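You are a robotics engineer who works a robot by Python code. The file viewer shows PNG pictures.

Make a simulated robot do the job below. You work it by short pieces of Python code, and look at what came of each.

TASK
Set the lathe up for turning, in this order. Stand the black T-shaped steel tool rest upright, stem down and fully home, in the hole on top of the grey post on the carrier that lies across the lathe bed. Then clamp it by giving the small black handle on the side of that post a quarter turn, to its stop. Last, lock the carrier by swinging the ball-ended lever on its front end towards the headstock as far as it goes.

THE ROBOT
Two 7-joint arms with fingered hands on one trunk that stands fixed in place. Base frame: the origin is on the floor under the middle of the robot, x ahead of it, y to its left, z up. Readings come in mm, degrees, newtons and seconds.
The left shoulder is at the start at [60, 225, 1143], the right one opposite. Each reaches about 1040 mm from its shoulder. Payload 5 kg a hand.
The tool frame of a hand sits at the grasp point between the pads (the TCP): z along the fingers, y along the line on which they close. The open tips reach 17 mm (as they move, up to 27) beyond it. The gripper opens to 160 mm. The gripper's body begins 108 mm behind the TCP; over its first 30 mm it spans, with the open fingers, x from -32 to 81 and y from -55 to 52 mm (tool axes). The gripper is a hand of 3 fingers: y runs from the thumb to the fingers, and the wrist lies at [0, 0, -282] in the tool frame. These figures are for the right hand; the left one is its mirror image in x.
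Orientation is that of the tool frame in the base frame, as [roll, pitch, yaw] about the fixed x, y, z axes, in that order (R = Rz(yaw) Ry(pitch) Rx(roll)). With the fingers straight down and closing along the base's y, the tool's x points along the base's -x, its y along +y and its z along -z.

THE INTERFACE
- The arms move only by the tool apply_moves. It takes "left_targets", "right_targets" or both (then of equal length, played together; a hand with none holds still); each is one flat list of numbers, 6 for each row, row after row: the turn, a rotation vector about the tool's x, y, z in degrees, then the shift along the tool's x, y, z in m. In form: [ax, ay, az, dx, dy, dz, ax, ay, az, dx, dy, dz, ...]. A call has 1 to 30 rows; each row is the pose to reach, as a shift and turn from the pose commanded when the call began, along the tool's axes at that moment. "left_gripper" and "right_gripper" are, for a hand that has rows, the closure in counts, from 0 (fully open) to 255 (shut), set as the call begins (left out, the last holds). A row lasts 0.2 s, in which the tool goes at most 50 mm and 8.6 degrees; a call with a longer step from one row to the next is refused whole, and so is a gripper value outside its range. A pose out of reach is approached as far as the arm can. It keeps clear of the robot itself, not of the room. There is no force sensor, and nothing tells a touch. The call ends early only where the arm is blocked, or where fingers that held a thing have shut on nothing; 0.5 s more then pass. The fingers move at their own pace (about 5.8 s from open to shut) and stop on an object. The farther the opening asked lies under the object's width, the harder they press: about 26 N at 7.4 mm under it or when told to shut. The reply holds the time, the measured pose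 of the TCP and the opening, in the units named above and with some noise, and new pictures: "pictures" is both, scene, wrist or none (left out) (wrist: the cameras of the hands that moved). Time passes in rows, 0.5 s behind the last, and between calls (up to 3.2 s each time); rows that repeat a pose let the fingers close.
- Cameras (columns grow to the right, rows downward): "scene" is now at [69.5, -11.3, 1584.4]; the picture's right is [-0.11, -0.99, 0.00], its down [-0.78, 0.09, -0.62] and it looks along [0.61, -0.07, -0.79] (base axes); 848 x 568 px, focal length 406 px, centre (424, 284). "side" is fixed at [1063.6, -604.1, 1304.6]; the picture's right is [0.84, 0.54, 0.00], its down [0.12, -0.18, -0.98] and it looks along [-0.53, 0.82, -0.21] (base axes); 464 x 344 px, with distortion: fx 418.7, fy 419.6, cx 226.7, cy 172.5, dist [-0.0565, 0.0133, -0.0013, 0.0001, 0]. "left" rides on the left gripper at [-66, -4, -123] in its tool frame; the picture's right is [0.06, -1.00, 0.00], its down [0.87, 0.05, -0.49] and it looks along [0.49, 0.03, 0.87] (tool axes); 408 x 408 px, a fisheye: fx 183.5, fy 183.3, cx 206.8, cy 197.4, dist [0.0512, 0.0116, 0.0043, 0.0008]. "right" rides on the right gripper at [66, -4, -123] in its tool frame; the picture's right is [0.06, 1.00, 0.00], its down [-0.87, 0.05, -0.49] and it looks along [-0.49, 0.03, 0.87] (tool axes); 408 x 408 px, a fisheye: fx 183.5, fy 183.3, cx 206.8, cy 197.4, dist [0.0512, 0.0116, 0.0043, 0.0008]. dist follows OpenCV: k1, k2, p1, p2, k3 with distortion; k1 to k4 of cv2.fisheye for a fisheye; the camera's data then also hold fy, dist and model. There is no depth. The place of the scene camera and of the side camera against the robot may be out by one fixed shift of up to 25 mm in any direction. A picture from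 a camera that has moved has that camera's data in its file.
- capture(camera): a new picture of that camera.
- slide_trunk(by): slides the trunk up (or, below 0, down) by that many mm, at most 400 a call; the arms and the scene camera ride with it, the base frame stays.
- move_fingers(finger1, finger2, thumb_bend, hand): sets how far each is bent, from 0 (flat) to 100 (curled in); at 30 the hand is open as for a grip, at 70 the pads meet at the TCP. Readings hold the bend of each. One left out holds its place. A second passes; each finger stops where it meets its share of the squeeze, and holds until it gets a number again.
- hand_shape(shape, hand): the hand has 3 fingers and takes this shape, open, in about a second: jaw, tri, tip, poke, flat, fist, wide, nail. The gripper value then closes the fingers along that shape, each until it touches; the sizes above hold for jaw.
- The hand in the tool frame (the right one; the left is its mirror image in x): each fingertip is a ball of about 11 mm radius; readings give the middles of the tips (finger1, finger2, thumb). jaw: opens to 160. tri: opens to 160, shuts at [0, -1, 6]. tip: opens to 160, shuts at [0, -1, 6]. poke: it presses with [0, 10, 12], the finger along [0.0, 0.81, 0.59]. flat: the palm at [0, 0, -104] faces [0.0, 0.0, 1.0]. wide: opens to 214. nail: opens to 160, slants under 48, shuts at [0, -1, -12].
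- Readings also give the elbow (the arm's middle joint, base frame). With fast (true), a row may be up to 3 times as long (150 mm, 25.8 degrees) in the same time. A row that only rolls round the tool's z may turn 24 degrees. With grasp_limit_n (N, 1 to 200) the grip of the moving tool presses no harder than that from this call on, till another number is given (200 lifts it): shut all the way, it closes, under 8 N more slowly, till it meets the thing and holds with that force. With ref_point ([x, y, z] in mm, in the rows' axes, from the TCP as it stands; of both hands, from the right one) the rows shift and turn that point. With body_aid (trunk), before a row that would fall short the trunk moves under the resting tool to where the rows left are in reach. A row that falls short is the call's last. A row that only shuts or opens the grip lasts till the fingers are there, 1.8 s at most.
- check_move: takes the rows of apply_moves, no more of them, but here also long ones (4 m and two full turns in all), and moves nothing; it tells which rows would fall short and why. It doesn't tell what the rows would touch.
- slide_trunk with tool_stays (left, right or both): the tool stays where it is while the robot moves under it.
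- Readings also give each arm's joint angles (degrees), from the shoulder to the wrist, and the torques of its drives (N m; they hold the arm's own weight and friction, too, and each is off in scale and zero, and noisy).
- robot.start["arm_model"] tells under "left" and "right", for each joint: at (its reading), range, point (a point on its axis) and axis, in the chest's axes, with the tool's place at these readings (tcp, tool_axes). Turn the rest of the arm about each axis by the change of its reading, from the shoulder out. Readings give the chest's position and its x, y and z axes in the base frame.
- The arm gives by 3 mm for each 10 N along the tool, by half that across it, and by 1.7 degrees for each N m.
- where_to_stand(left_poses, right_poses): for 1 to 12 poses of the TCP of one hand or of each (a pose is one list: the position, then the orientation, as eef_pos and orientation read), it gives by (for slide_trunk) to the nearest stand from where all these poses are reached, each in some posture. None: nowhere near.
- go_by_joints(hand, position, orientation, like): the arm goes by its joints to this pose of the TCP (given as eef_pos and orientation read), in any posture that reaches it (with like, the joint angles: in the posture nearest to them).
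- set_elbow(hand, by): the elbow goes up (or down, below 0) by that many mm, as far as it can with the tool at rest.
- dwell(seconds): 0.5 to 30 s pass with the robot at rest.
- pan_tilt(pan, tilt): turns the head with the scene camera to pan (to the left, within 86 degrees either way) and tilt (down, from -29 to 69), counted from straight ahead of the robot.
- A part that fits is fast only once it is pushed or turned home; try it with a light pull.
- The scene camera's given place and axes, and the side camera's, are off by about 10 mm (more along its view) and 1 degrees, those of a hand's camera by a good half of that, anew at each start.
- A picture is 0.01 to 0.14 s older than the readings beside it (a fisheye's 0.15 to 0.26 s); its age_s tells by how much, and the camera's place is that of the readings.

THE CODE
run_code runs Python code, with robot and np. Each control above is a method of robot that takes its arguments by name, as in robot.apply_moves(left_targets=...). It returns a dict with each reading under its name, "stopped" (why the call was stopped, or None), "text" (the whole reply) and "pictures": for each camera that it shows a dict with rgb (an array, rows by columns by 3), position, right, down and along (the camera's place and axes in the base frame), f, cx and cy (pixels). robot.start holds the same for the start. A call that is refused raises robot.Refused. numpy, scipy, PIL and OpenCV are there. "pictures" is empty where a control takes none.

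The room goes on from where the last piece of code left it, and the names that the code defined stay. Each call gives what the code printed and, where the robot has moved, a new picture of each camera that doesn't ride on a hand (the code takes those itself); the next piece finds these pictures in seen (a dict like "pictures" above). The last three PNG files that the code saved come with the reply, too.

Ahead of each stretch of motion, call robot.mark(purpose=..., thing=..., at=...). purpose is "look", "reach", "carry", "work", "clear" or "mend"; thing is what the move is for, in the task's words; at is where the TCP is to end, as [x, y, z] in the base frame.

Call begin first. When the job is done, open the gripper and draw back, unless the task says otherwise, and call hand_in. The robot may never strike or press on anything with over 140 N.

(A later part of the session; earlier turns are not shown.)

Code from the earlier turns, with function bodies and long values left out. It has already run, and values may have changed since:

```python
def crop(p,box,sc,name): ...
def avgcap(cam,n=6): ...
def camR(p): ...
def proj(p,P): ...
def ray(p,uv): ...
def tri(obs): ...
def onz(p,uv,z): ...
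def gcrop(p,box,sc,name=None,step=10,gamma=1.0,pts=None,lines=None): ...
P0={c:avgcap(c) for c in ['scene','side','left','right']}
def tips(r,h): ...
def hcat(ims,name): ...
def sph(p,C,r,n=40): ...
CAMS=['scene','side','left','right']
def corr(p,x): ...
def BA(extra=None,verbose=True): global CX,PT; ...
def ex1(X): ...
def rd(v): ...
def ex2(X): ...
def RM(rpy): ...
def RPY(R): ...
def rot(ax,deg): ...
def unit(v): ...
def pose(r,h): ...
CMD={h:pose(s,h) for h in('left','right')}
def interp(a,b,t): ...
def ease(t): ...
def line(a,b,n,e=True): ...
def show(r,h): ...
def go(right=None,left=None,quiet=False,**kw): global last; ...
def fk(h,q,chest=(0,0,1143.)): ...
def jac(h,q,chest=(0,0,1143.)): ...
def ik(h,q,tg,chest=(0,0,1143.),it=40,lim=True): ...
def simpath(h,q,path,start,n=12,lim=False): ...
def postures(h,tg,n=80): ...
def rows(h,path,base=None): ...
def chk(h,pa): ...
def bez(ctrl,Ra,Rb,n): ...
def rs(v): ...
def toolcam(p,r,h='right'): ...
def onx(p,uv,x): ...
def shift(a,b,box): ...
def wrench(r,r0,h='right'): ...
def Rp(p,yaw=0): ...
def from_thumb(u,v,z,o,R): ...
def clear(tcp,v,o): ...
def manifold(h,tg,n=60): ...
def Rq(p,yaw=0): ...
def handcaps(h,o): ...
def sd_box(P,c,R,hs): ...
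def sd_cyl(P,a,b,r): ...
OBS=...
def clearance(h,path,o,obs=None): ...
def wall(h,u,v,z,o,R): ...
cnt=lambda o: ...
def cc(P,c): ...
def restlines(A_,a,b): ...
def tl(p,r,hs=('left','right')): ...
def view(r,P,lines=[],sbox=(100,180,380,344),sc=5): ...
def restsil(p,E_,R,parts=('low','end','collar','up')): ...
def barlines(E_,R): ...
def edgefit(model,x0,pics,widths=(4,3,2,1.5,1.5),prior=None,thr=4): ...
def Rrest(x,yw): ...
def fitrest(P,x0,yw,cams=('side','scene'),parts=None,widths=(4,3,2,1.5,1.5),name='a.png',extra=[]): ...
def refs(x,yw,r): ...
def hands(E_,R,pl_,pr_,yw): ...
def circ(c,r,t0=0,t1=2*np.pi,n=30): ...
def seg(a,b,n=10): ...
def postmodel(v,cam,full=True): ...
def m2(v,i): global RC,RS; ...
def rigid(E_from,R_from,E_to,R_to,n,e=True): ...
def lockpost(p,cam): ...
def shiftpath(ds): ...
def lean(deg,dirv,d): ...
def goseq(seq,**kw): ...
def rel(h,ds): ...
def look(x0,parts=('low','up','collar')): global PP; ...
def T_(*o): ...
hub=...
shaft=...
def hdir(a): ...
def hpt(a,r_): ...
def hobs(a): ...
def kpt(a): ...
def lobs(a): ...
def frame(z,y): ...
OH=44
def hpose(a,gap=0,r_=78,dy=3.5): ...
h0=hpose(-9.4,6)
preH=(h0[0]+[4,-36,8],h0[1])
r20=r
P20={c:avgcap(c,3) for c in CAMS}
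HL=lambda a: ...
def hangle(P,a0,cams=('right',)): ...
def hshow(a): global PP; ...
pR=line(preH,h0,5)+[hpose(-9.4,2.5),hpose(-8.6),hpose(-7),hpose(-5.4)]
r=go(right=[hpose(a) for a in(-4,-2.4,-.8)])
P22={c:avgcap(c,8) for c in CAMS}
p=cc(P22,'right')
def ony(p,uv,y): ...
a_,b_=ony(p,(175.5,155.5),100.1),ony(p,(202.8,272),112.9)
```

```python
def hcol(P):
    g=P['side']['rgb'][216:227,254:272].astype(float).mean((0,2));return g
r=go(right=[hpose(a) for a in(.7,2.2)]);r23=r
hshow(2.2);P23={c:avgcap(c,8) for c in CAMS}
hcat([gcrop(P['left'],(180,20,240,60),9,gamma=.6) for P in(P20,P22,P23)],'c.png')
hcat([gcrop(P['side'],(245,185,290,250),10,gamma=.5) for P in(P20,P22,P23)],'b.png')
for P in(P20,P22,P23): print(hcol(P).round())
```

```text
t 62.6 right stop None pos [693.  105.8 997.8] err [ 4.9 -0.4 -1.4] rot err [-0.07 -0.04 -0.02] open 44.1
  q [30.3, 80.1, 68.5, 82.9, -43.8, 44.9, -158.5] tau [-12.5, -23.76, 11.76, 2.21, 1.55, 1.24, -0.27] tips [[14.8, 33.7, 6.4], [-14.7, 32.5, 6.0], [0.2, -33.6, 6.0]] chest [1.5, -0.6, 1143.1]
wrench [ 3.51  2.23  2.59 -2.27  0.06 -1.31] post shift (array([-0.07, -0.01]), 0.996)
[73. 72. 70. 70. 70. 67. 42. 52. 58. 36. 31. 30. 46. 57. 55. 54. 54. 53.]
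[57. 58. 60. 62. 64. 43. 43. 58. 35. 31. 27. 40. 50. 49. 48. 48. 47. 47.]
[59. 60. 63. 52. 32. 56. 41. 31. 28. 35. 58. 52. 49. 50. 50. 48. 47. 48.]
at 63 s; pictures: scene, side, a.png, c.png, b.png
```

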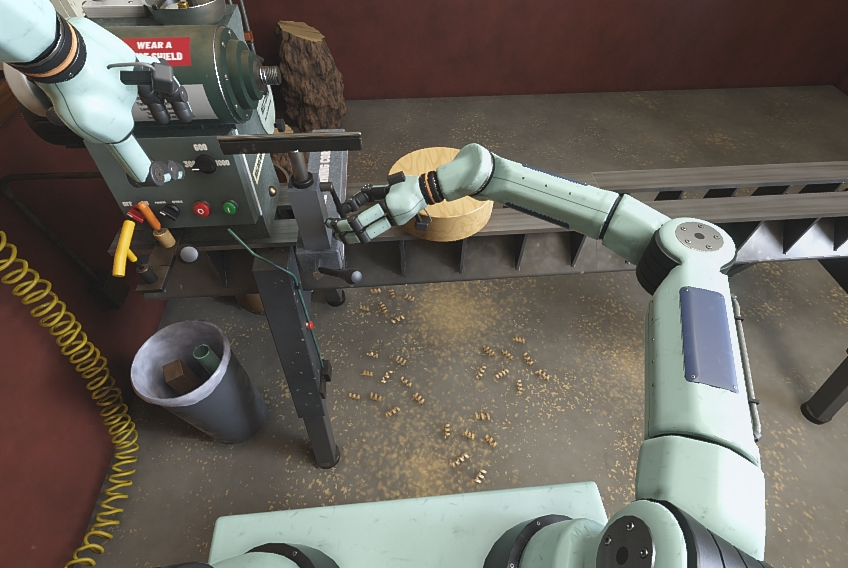

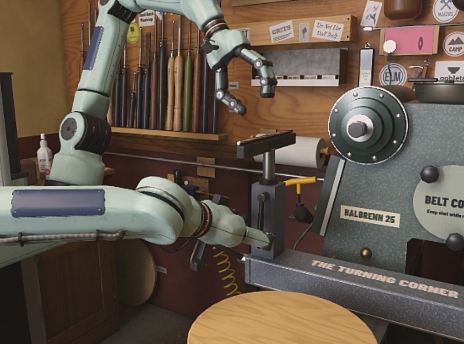

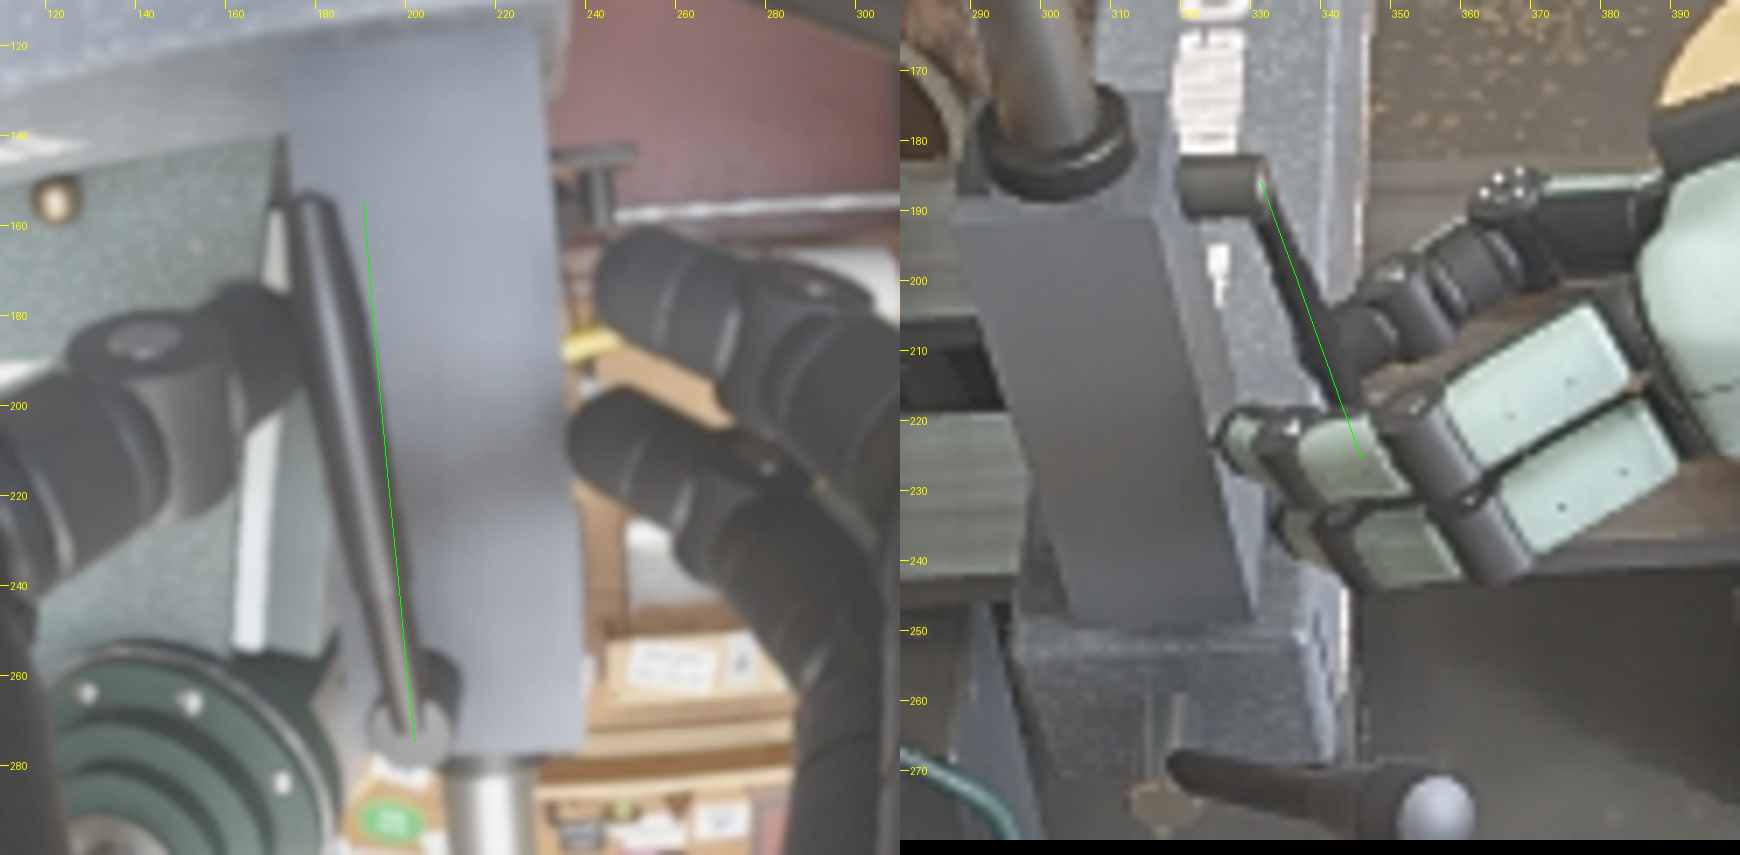

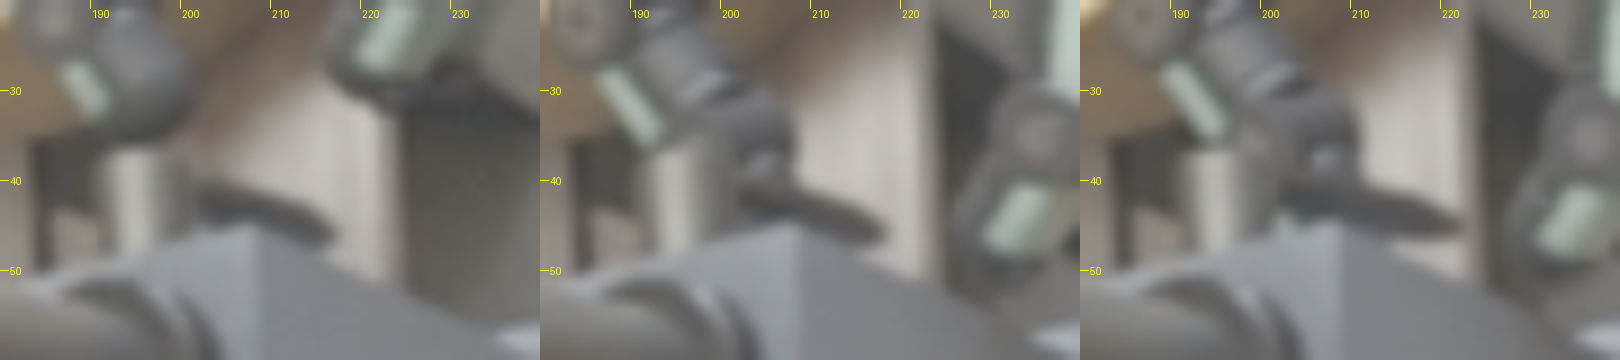

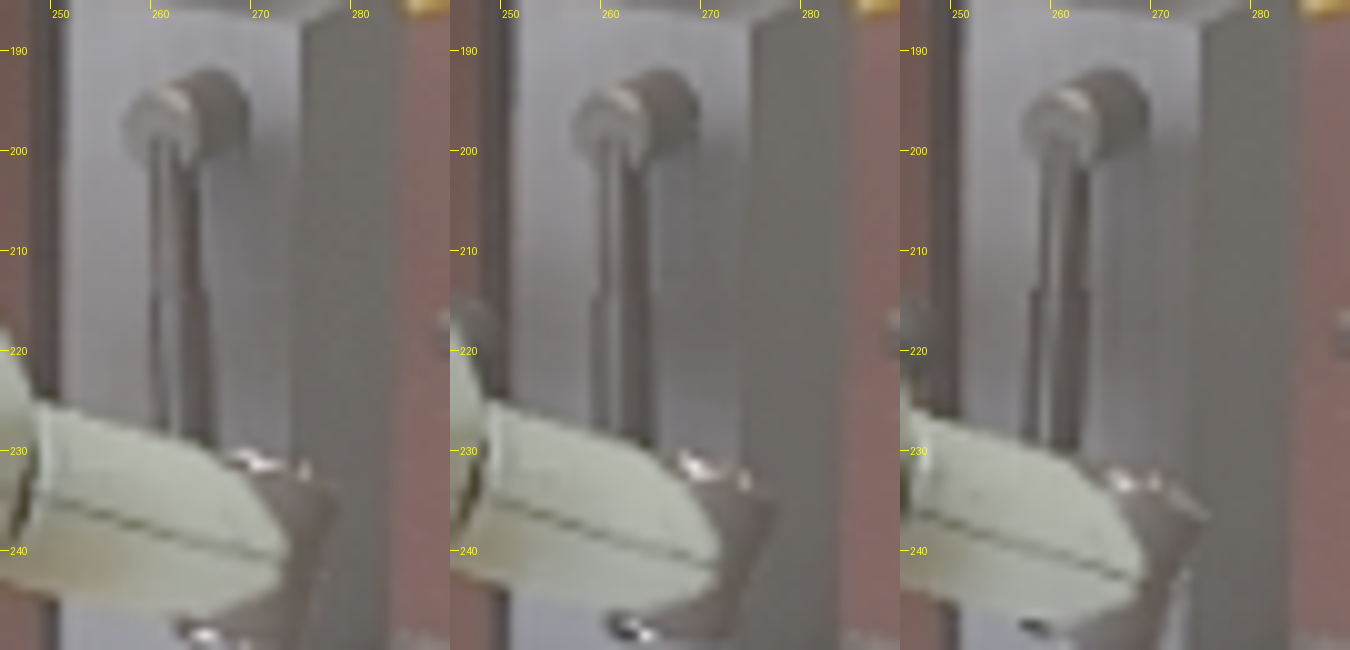

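```python
def lag(r,a):
    th=tips(r,'right')[2];tc=CMD['right'][0]+CMD['right'][1]@[0,-34,5]
    d=th-hub;ang=np.degrees(np.arctan2(-d[0],-d[2]))+np.degrees(np.arcsin(17/np.hypot(d[0],d[2])))
    l=(tc-th)@hdir(a+90);print('  lag mm',round(l,1),'handle from thumb',round(ang,1));return l
r=go(right=[hpose(a) for a in(4.5,7.5,10.5)]);l=lag(r,10.5)
if l<7 and not r['stopped']:
    r=go(right=[hpose(10.5+(76-10.5)*ease(i/14)) for i in range(1,15)]);lag(r,76)
r24=r;hshow(72)
```

```text
t 63.5 right stop None pos [ 680.5  106.3 1000.9] err [ 3.1 -1.4  0.2] rot err [-0.17 -0.24 -0.08] open 42.9
  q [31.6, 79.1, 67.6, 86.6, -41.8, 40.8, -151.9] tau [-12.6, -22.59, 11.67, 2.72, 1.54, 1.15, -0.27] tips [[14.8, 33.7, 6.4], [-14.7, 32.5, 6.0], [-0.2, -32.9, 4.9]] chest [1.4, -0.7, 1143.1]
  lag mm 2.0 handle from thumb 8.1
t 66.8 right stop None pos [ 621.9  111.6 1061.3] err [ 1.5 -0.3 -3.2] rot err [0.25 0.27 0.23] open 44.5
  q [36.8, 69.9, 65.6, 106.4, -17.6, 17.5, -106.4] tau [-12.71, -23.86, 15.62, 0.11, 1.09, 0.01, -0.23] tips [[14.8, 33.7, 6.4], [-14.7, 32.5, 6.0], [0.8, -34.5, 4.6]] chest [0.9, -0.1, 1142.2]
  lag mm 4.1 handle from thumb 72.1
wrench [-2.17  2.7   1.43 -5.4   1.1  -2.58] post shift (array([-0.2 , -0.07]), 0.988)
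at 67 s; pictures: scene, side, a.png
```

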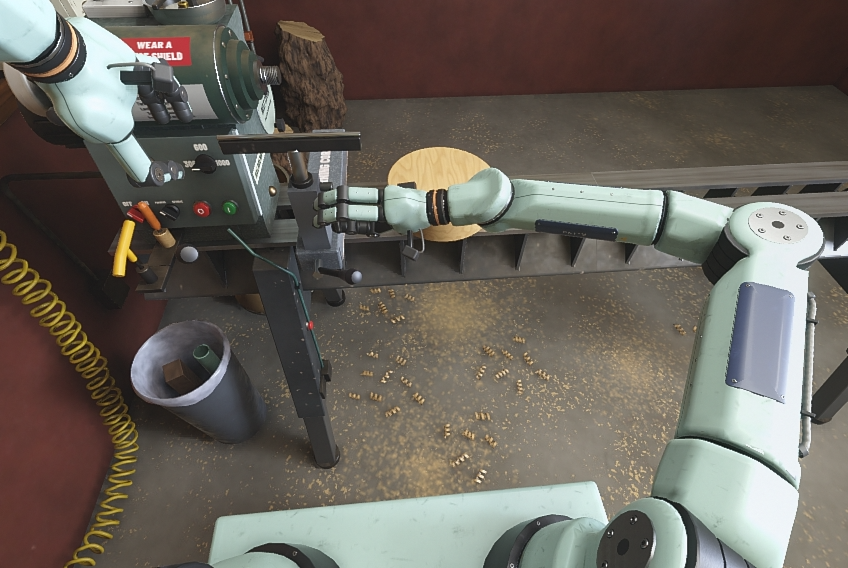

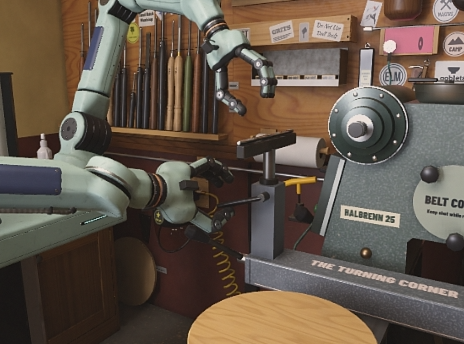

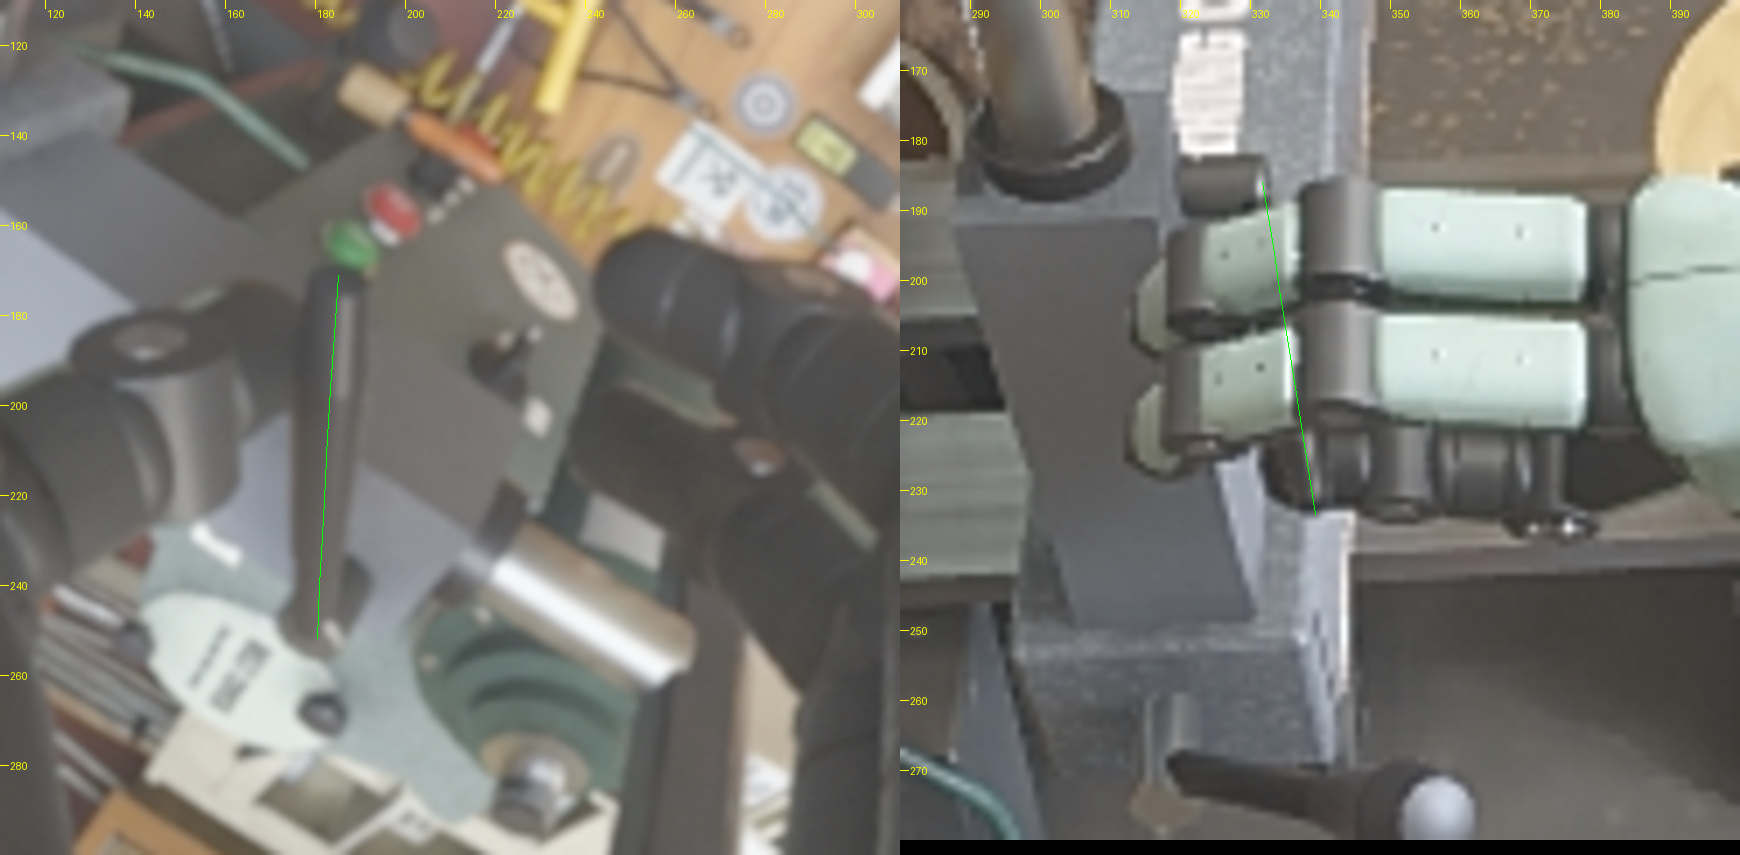

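```python
def hang2(P,a0):
    p=cc(P,'side')
    def mod(v,i):
        L=[];d=unit(hpt(v[0],100)-hub)
        for sg in(1,-1):
            rr=np.linspace(14,66,20);c=np.array([hpt(v[0],k) for k in rr])
            n_=unit(np.cross(d,c[7]-p['position']));L.append(c+sg*np.outer(np.interp(rr,[0,30,35,85],[4.7,4.7,6,6.2]),n_))
        return L
    return edgefit(mod,[a0],[p],(2,1.5,1.2))[0][0].round(1)
P24=PP;print(hang2(P24,72))
r=go(right=[hpose(a,r_=77) for a in(78,81,84,86.5,88)]);lag(r,88);r25=r
hshow(81);P25=PP;print(hang2(P25,81))
hcat([gcrop(cc(P,'side'),(200,175,290,235),9,gamma=.5,lines=HL(a)) for P,a in((P24,72),(P25,81))],'b.png')
```

```text
65.9
t 68.4 right stop None pos [ 620.9  109.3 1077.9] err [ 0.7 -1.8 -4.3] rot err [-0.03  0.29 -0.1 ] open 46.4
  q [37.1, 68.1, 66.1, 107.9, -12.4, 15.3, -99.6] tau [-12.93, -24.09, 21.05, -1.7, 1.38, -0.59, -0.36] tips [[14.8, 33.7, 6.4], [-14.7, 32.5, 6.0], [0.4, -39.0, 5.0]] chest [1.1, 0.0, 1142.2]
  lag mm 9.2 handle from thumb 80.3
wrench [-4.79  4.53 -3.04 -8.43  2.02 -3.42] post shift (array([-0.23, -0.08]), 0.988)
84.4
at 68 s; pictures: scene, side, a.png, b.png
```

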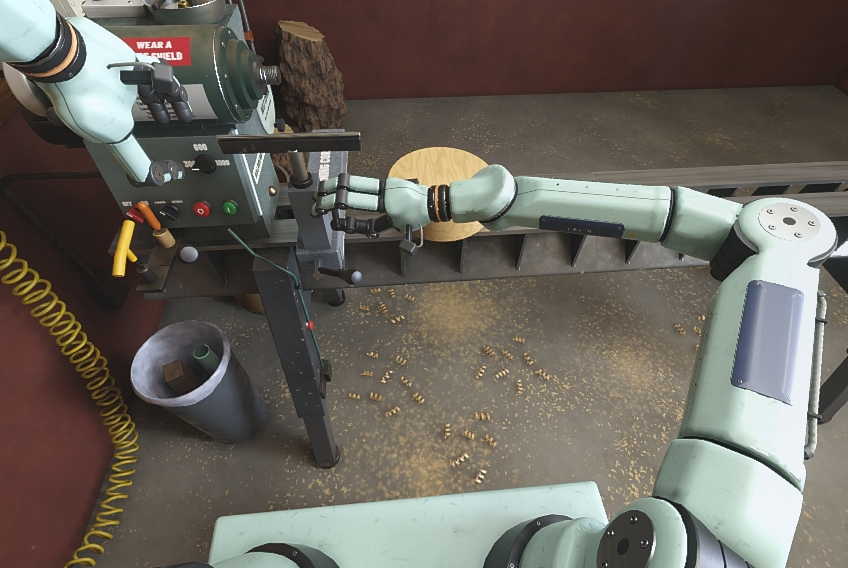

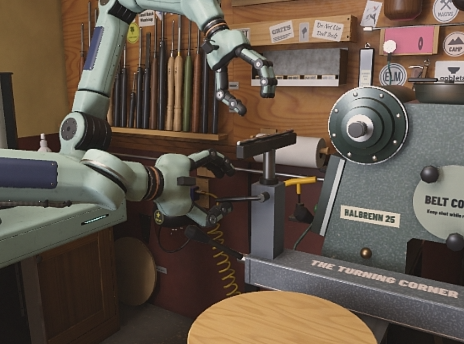

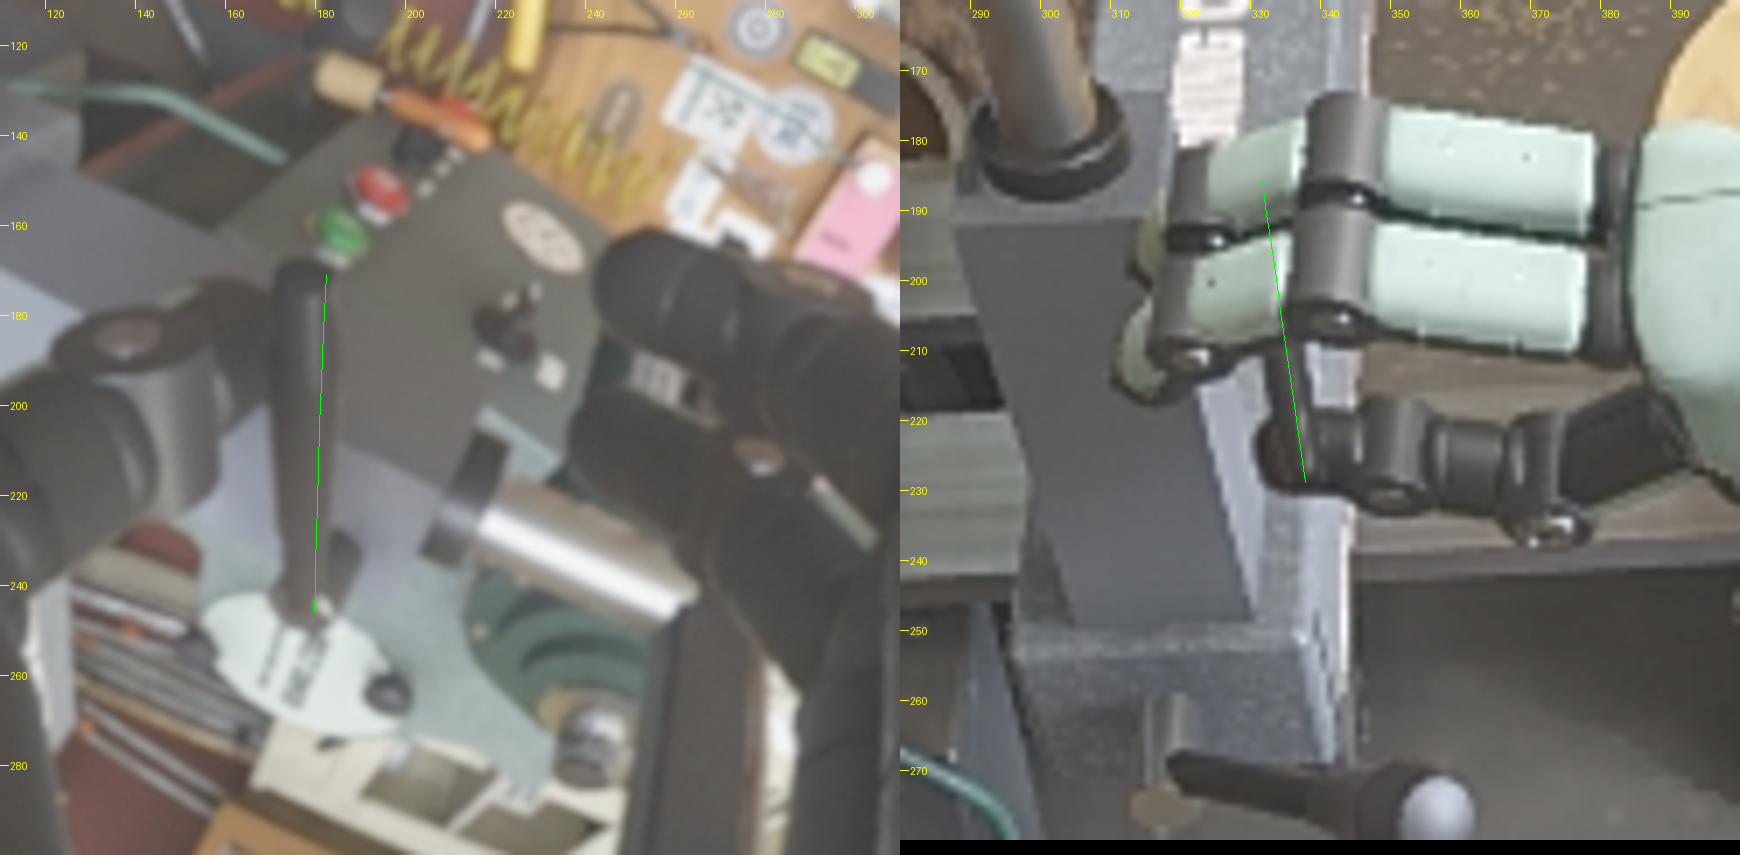

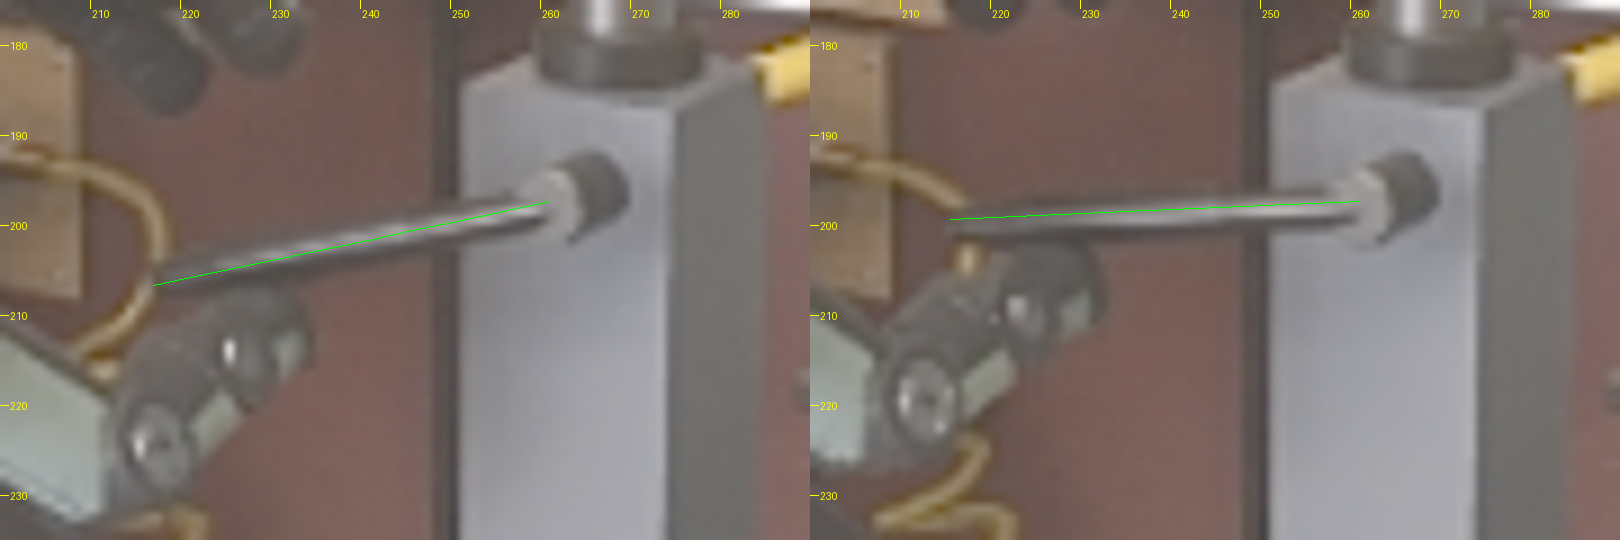

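```python
r=go(right=[hpose(a,r_=77) for a in(89.2,90.3)]);lag(r,90);r26=r
hshow(80.5);P26=PP
hcat([gcrop(cc(P,'side'),(200,175,290,235),9,gamma=.5,lines=HL(a)) for P,a in((P25,80.5),(P26,80.5))],'b.png')
for P in(P25,P26): print(P['side']['rgb'][192:203,234:244].astype(float).mean((1,2)).round())
```

```text
t 69.4 right stop None pos [ 621.4  110.2 1079.8] err [ 1.  -0.6 -5.8] rot err [-0.07  0.67 -0.23] open 47.7
  q [37.2, 68.0, 66.2, 108.1, -11.2, 14.7, -98.2] tau [-16.2, -27.04, 27.03, -3.46, 1.81, -1.41, -0.45] tips [[14.8, 33.7, 6.4], [-14.7, 32.5, 6.0], [-0.1, -40.4, 6.1]] chest [1.1, 0.4, 1141.9]
  lag mm 12.1 handle from thumb 80.3
wrench [ -8.11   0.09 -14.34  -6.72   1.75  -3.22] post shift (array([-0.23, -0.08]), 0.988)
[36. 36. 36. 37. 34. 47. 81. 82. 27. 30. 39.]
[36. 36. 36. 37. 34. 47. 80. 83. 28. 31. 39.]
at 69 s; pictures: scene, side, a.png, b.png
```

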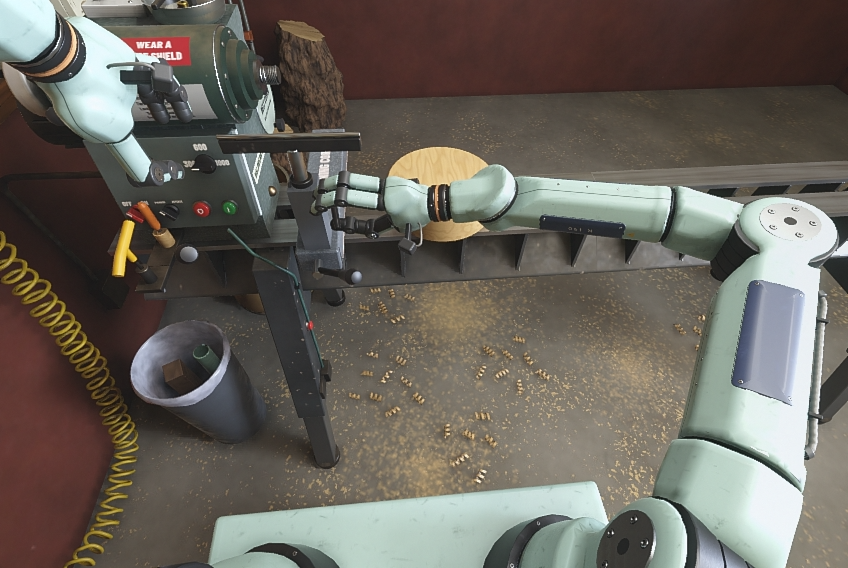

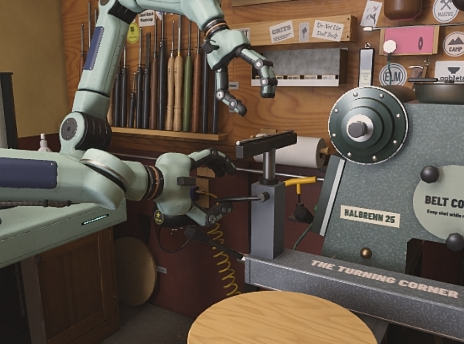

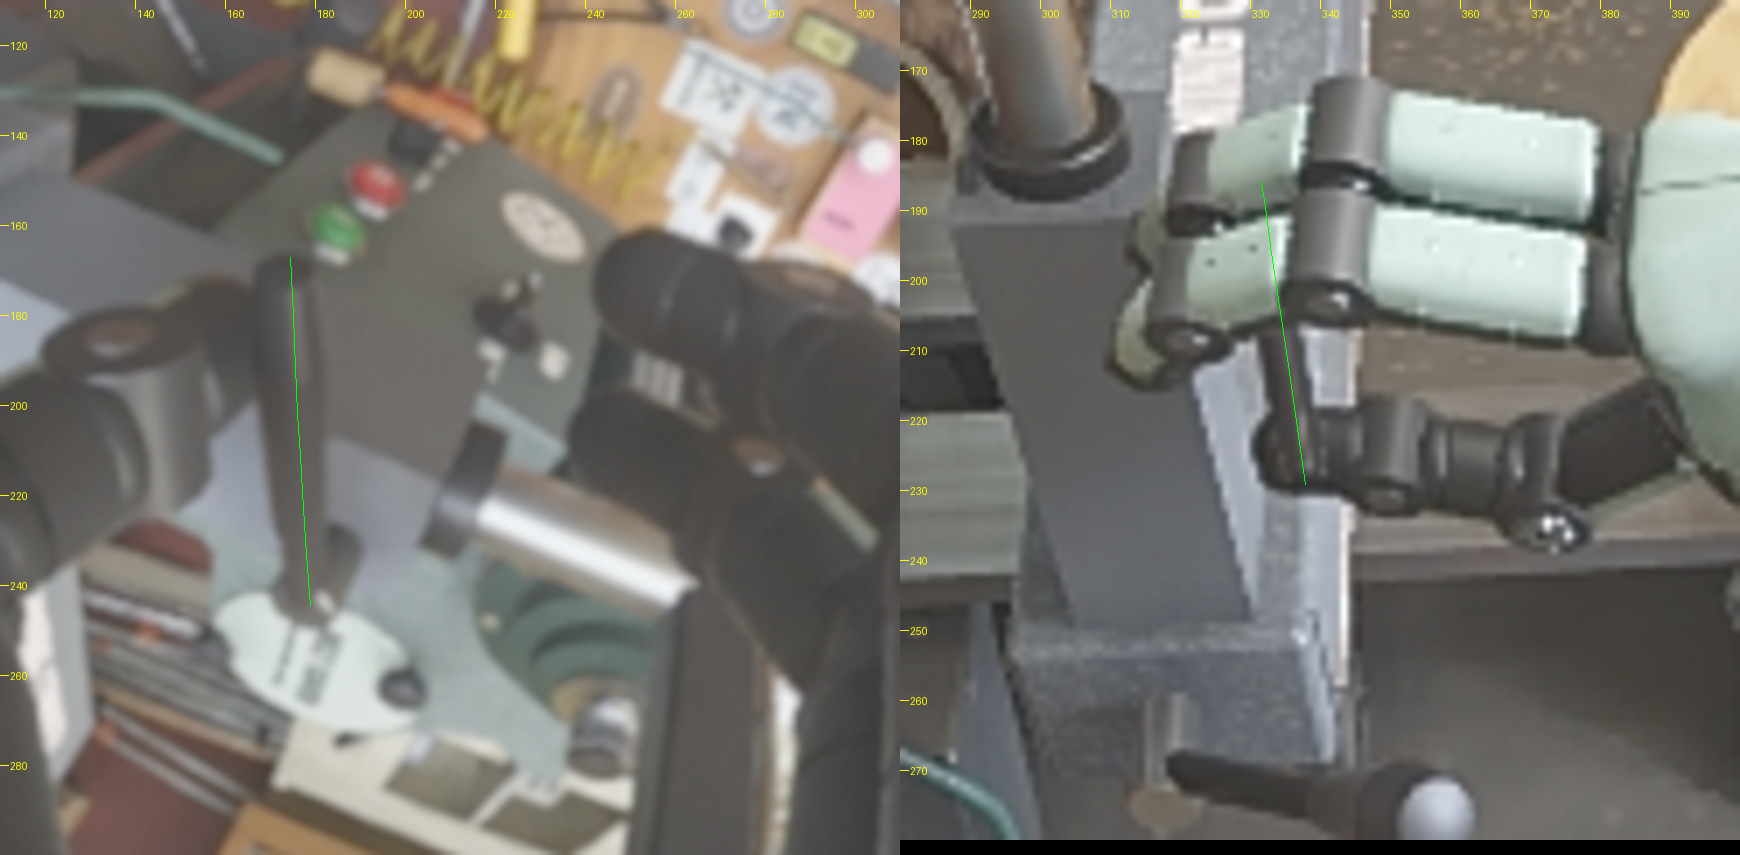

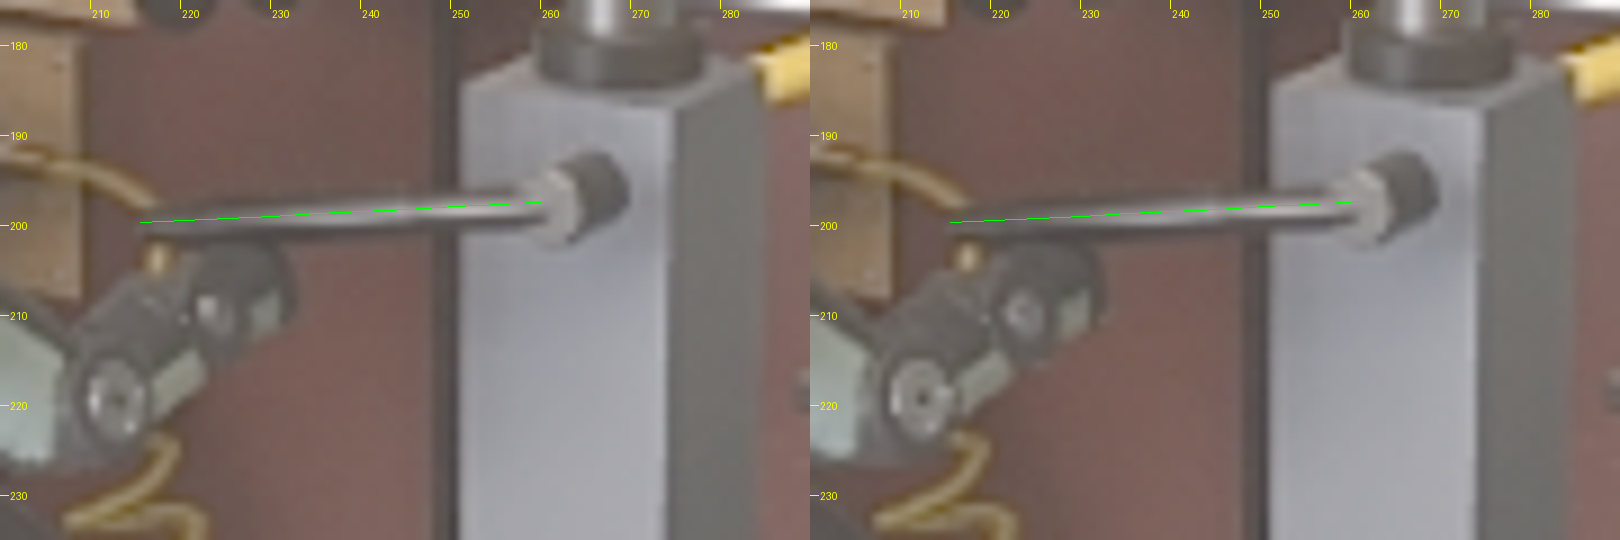

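```python
OBS['handle']=hobs(80.3);OL=56
def ltan(a): return np.array([0,np.cos(np.radians(a)),-np.sin(np.radians(a))])
def ldir(a): return unit(kpt(a)-np.array([638,shaft[1],shaft[2]]))
def lpose(a,gap=0):
    b=-24+(a+48.3)*.62
    R=rot([1,0,0],-b)@frame([.58,0,-.815],[0,-1,0])
    mid=kpt(a)-ldir(a)*7-ltan(a)*(20.5+gap)
    return (mid-R@[0,11+OL/2,6],R)
for a in(-48.3,-20,0,25,48,70,90): clearance('left',[lpose(a)],OL+2,{**OBS,'lever':lobs(a)})
l0=lpose(-48.3,10);preL=(l0[0]+ldir(-44)*55,l0[1])
clearance('left',line(preL,l0,10),OL+2)
c0=CMD['right'];d0=hpose(76,r_=77);d0=(d0[0],c0[1]);n=22
pR=line(c0,d0,3)+bez([d0[0],d0[0]+[-8,-70,8],[590,-110,1110]],d0[1],d0[1],10);pR+=[pR[-1]]*(n-len(pR))
clearance('right',pR[2:],OH)
cl0=CMD['left']
pL=[cl0]*3+bez([cl0[0],cl0[0]+[-70,-60,-40],preL[0]+ldir(-20)*70,preL[0]],cl0[1],preL[1],n-3)
clearance('left',pL,OL)
sw=[l0]+[lpose(a) for a in(-48,-20,0,25,48,70,90)]
simpath('left',r26['left_joint angles'],pL[9::6]+sw,CMD['left'],5)
print(robot.check_move(left_targets=rows('left',pL+sw),right_targets=rows('right',pR+[pR[-1]]*8))['text'])
```

```text
left {'handle': (64.5, 0), 'lever': (-3.7, 0)}
left {'handle': (40.0, 0), 'lever': (-2.3, 0)}
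left {'handle': (41.9, 0), 'lever': (-1.3, 0)}
left {'lever': (-1.0, 0)}
left {'lever': (-2.1, 0)}
left {'lever': (-3.2, 0)}
left {'lever': (-4.2, 0)}
left {'handle': (64.5, 6), 'lever': (3.6, 5)}
right {'post': (36.4, 0), 'handle': (6.6, 1), 'lever': (51.1, 0), 'bar': (66.9, 0), 'stem': (50.4, 0), 'hub': (61.6, 0)}
left {'handle': (64.1, 14), 'lever': (22.0, 21)}
[ 537.  210. 1188.] [ -6.   0.  16. 120. -62.  56.   2.] 0.0 elbow [  97.  348. 1525.] wrist [ 397.  182. 1430.]
[ 512.   86. 1057.] [-22.  25.  21. 129. -95.  70.   2.] 0.0 elbow [ 242.  261. 1501.] wrist [ 364.    8. 1284.]
[ 529.   70. 1005.] [ -27.   35.   15.  129. -107.   74.  -10.] 0.0 elbow [ 290.  208. 1474.] wrist [ 365.  -23. 1215.]
[561. 102. 973.] [ -23.   38.   12.  128. -114.   70.   -7.] 0.0 elbow [ 313.  218. 1457.] wrist [ 397.    8. 1182.]
[561. 109. 981.] [ -22.   36.   12.  129. -113.   69.   -8.] 0.0 elbow [ 306.  226. 1463.] wrist [ 397.   16. 1191.]
[ 561.  150. 1006.] [  -6.   22.   16.  135. -112.   46.    1.] 0.0 elbow [ 244.  318. 1490.] wrist [ 397.  124. 1234.]
[ 561.  185. 1011.] [   6.   15.   16.  137. -115.   25.   10.] 0.0 elbow [ 202.  359. 1496.] wrist [ 397.  209. 1239.]
[561. 230. 999.] [  44.   17.   38.  136. -147.    6.   43.] 0.0 elbow [ 179.  432. 1468.] wrist [ 397.  314. 1213.]
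[561. 265. 972.] [  73.   31.   58.  132. -154.   -2.   44.] 0.0 elbow [ 157.  534. 1383.] wrist [ 397.  399. 1159.]
[561. 287. 934.] [  82.   46.   59.  126. -155.  -12.   43.] 0.0 elbow [ 138.  593. 1288.] wrist [ 397.  461. 1084.]
[561. 294. 894.] [  84.   59.   56.  118. -154.  -23.   43.] 0.0 elbow [ 127.  619. 1198.] wrist [ 397.  496. 1003.]
every row is in reach
left fingertips at the last pose, as now bent (base frame): [[551.0, 263.0, 922.0], [576.0, 279.0, 930.0], [563.0, 309.0, 858.0]]
right fingertips at the last pose, as now bent (base frame): [[569.0, -94.0, 1136.0], [598.0, -99.0, 1143.0], [600.0, -116.0, 1072.0]]
at 69 s; pictures: scene, side
```

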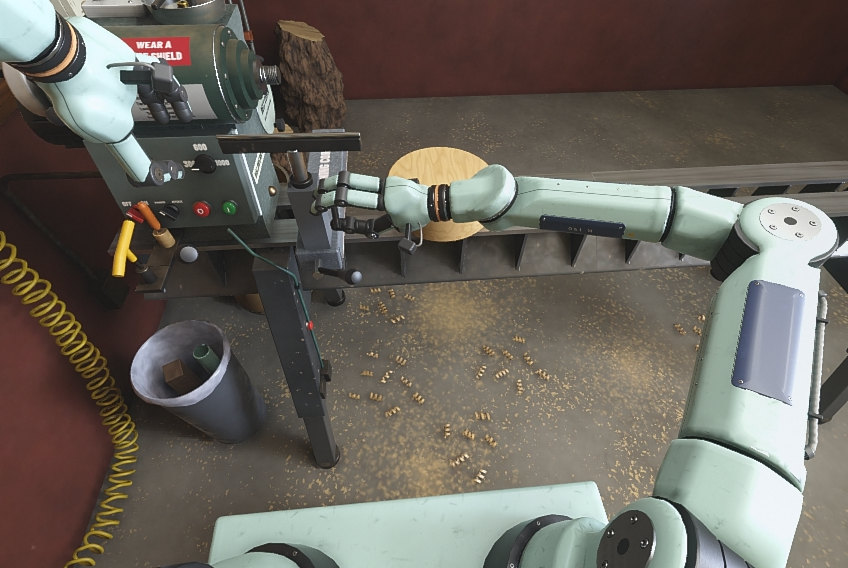

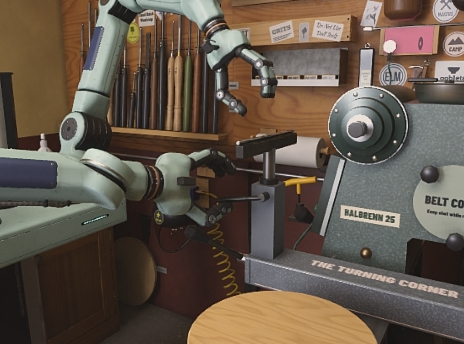

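```python
print('wall foot',onz(cc(P0,'scene'),(150,335),0).round(),onz(cc(P0,'scene'),(100,530),0).round())
robot.mark(purpose='reach',thing='ball-ended lever on the front end of the carrier',at=[float(x) for x in l0[0].round()])
r=go(right=pR,left=pL);r27=r
P27={c:avgcap(c,3) for c in CAMS}
LL=lambda a:[seg([638,shaft[1],shaft[2]],kpt(a)+ldir(a)*14)]
view(r,P27,HL(80.3)+LL(-48.3),sbox=(120,110,340,320),sc=5)
```

```text
wall foot [1092. 1097.    0.] [ 346. 1028.    0.]
t 74.2 right stop None pos [ 589.3 -112.1 1109.9] err [-0.7 -2.1 -0.1] rot err [-0.07 -0.03 -0.21] open 43.5
  q [66.2, 61.9, 78.5, 110.2, -16.4, 43.3, -111.3] tau [-7.88, -20.34, 11.22, -2.02, 1.12, -0.05, -0.22] tips [[14.8, 33.7, 6.4], [-14.7, 32.5, 6.0], [-0.8, -33.7, 4.8]] chest [-0.2, 0.1, 1143.7]
t 74.2 left stop None pos [ 529.1   69.9 1005.2] err [ 0.3 -0.5  0.1] rot err [-0.21  0.05 -0.29] open 56.1
  q [-27.0, 35.4, 15.6, 128.8, -107.3, 73.8, -9.5] tau [-5.8, -16.84, 4.17, -6.15, -0.77, 0.42, -0.05] tips [[-15.3, 39.6, 6.2], [14.8, 39.2, 6.2], [0.2, -39.0, 4.8]] chest [-0.2, 0.1, 1143.7]
at 74 s; pictures: scene, side, a.png, b.png
```

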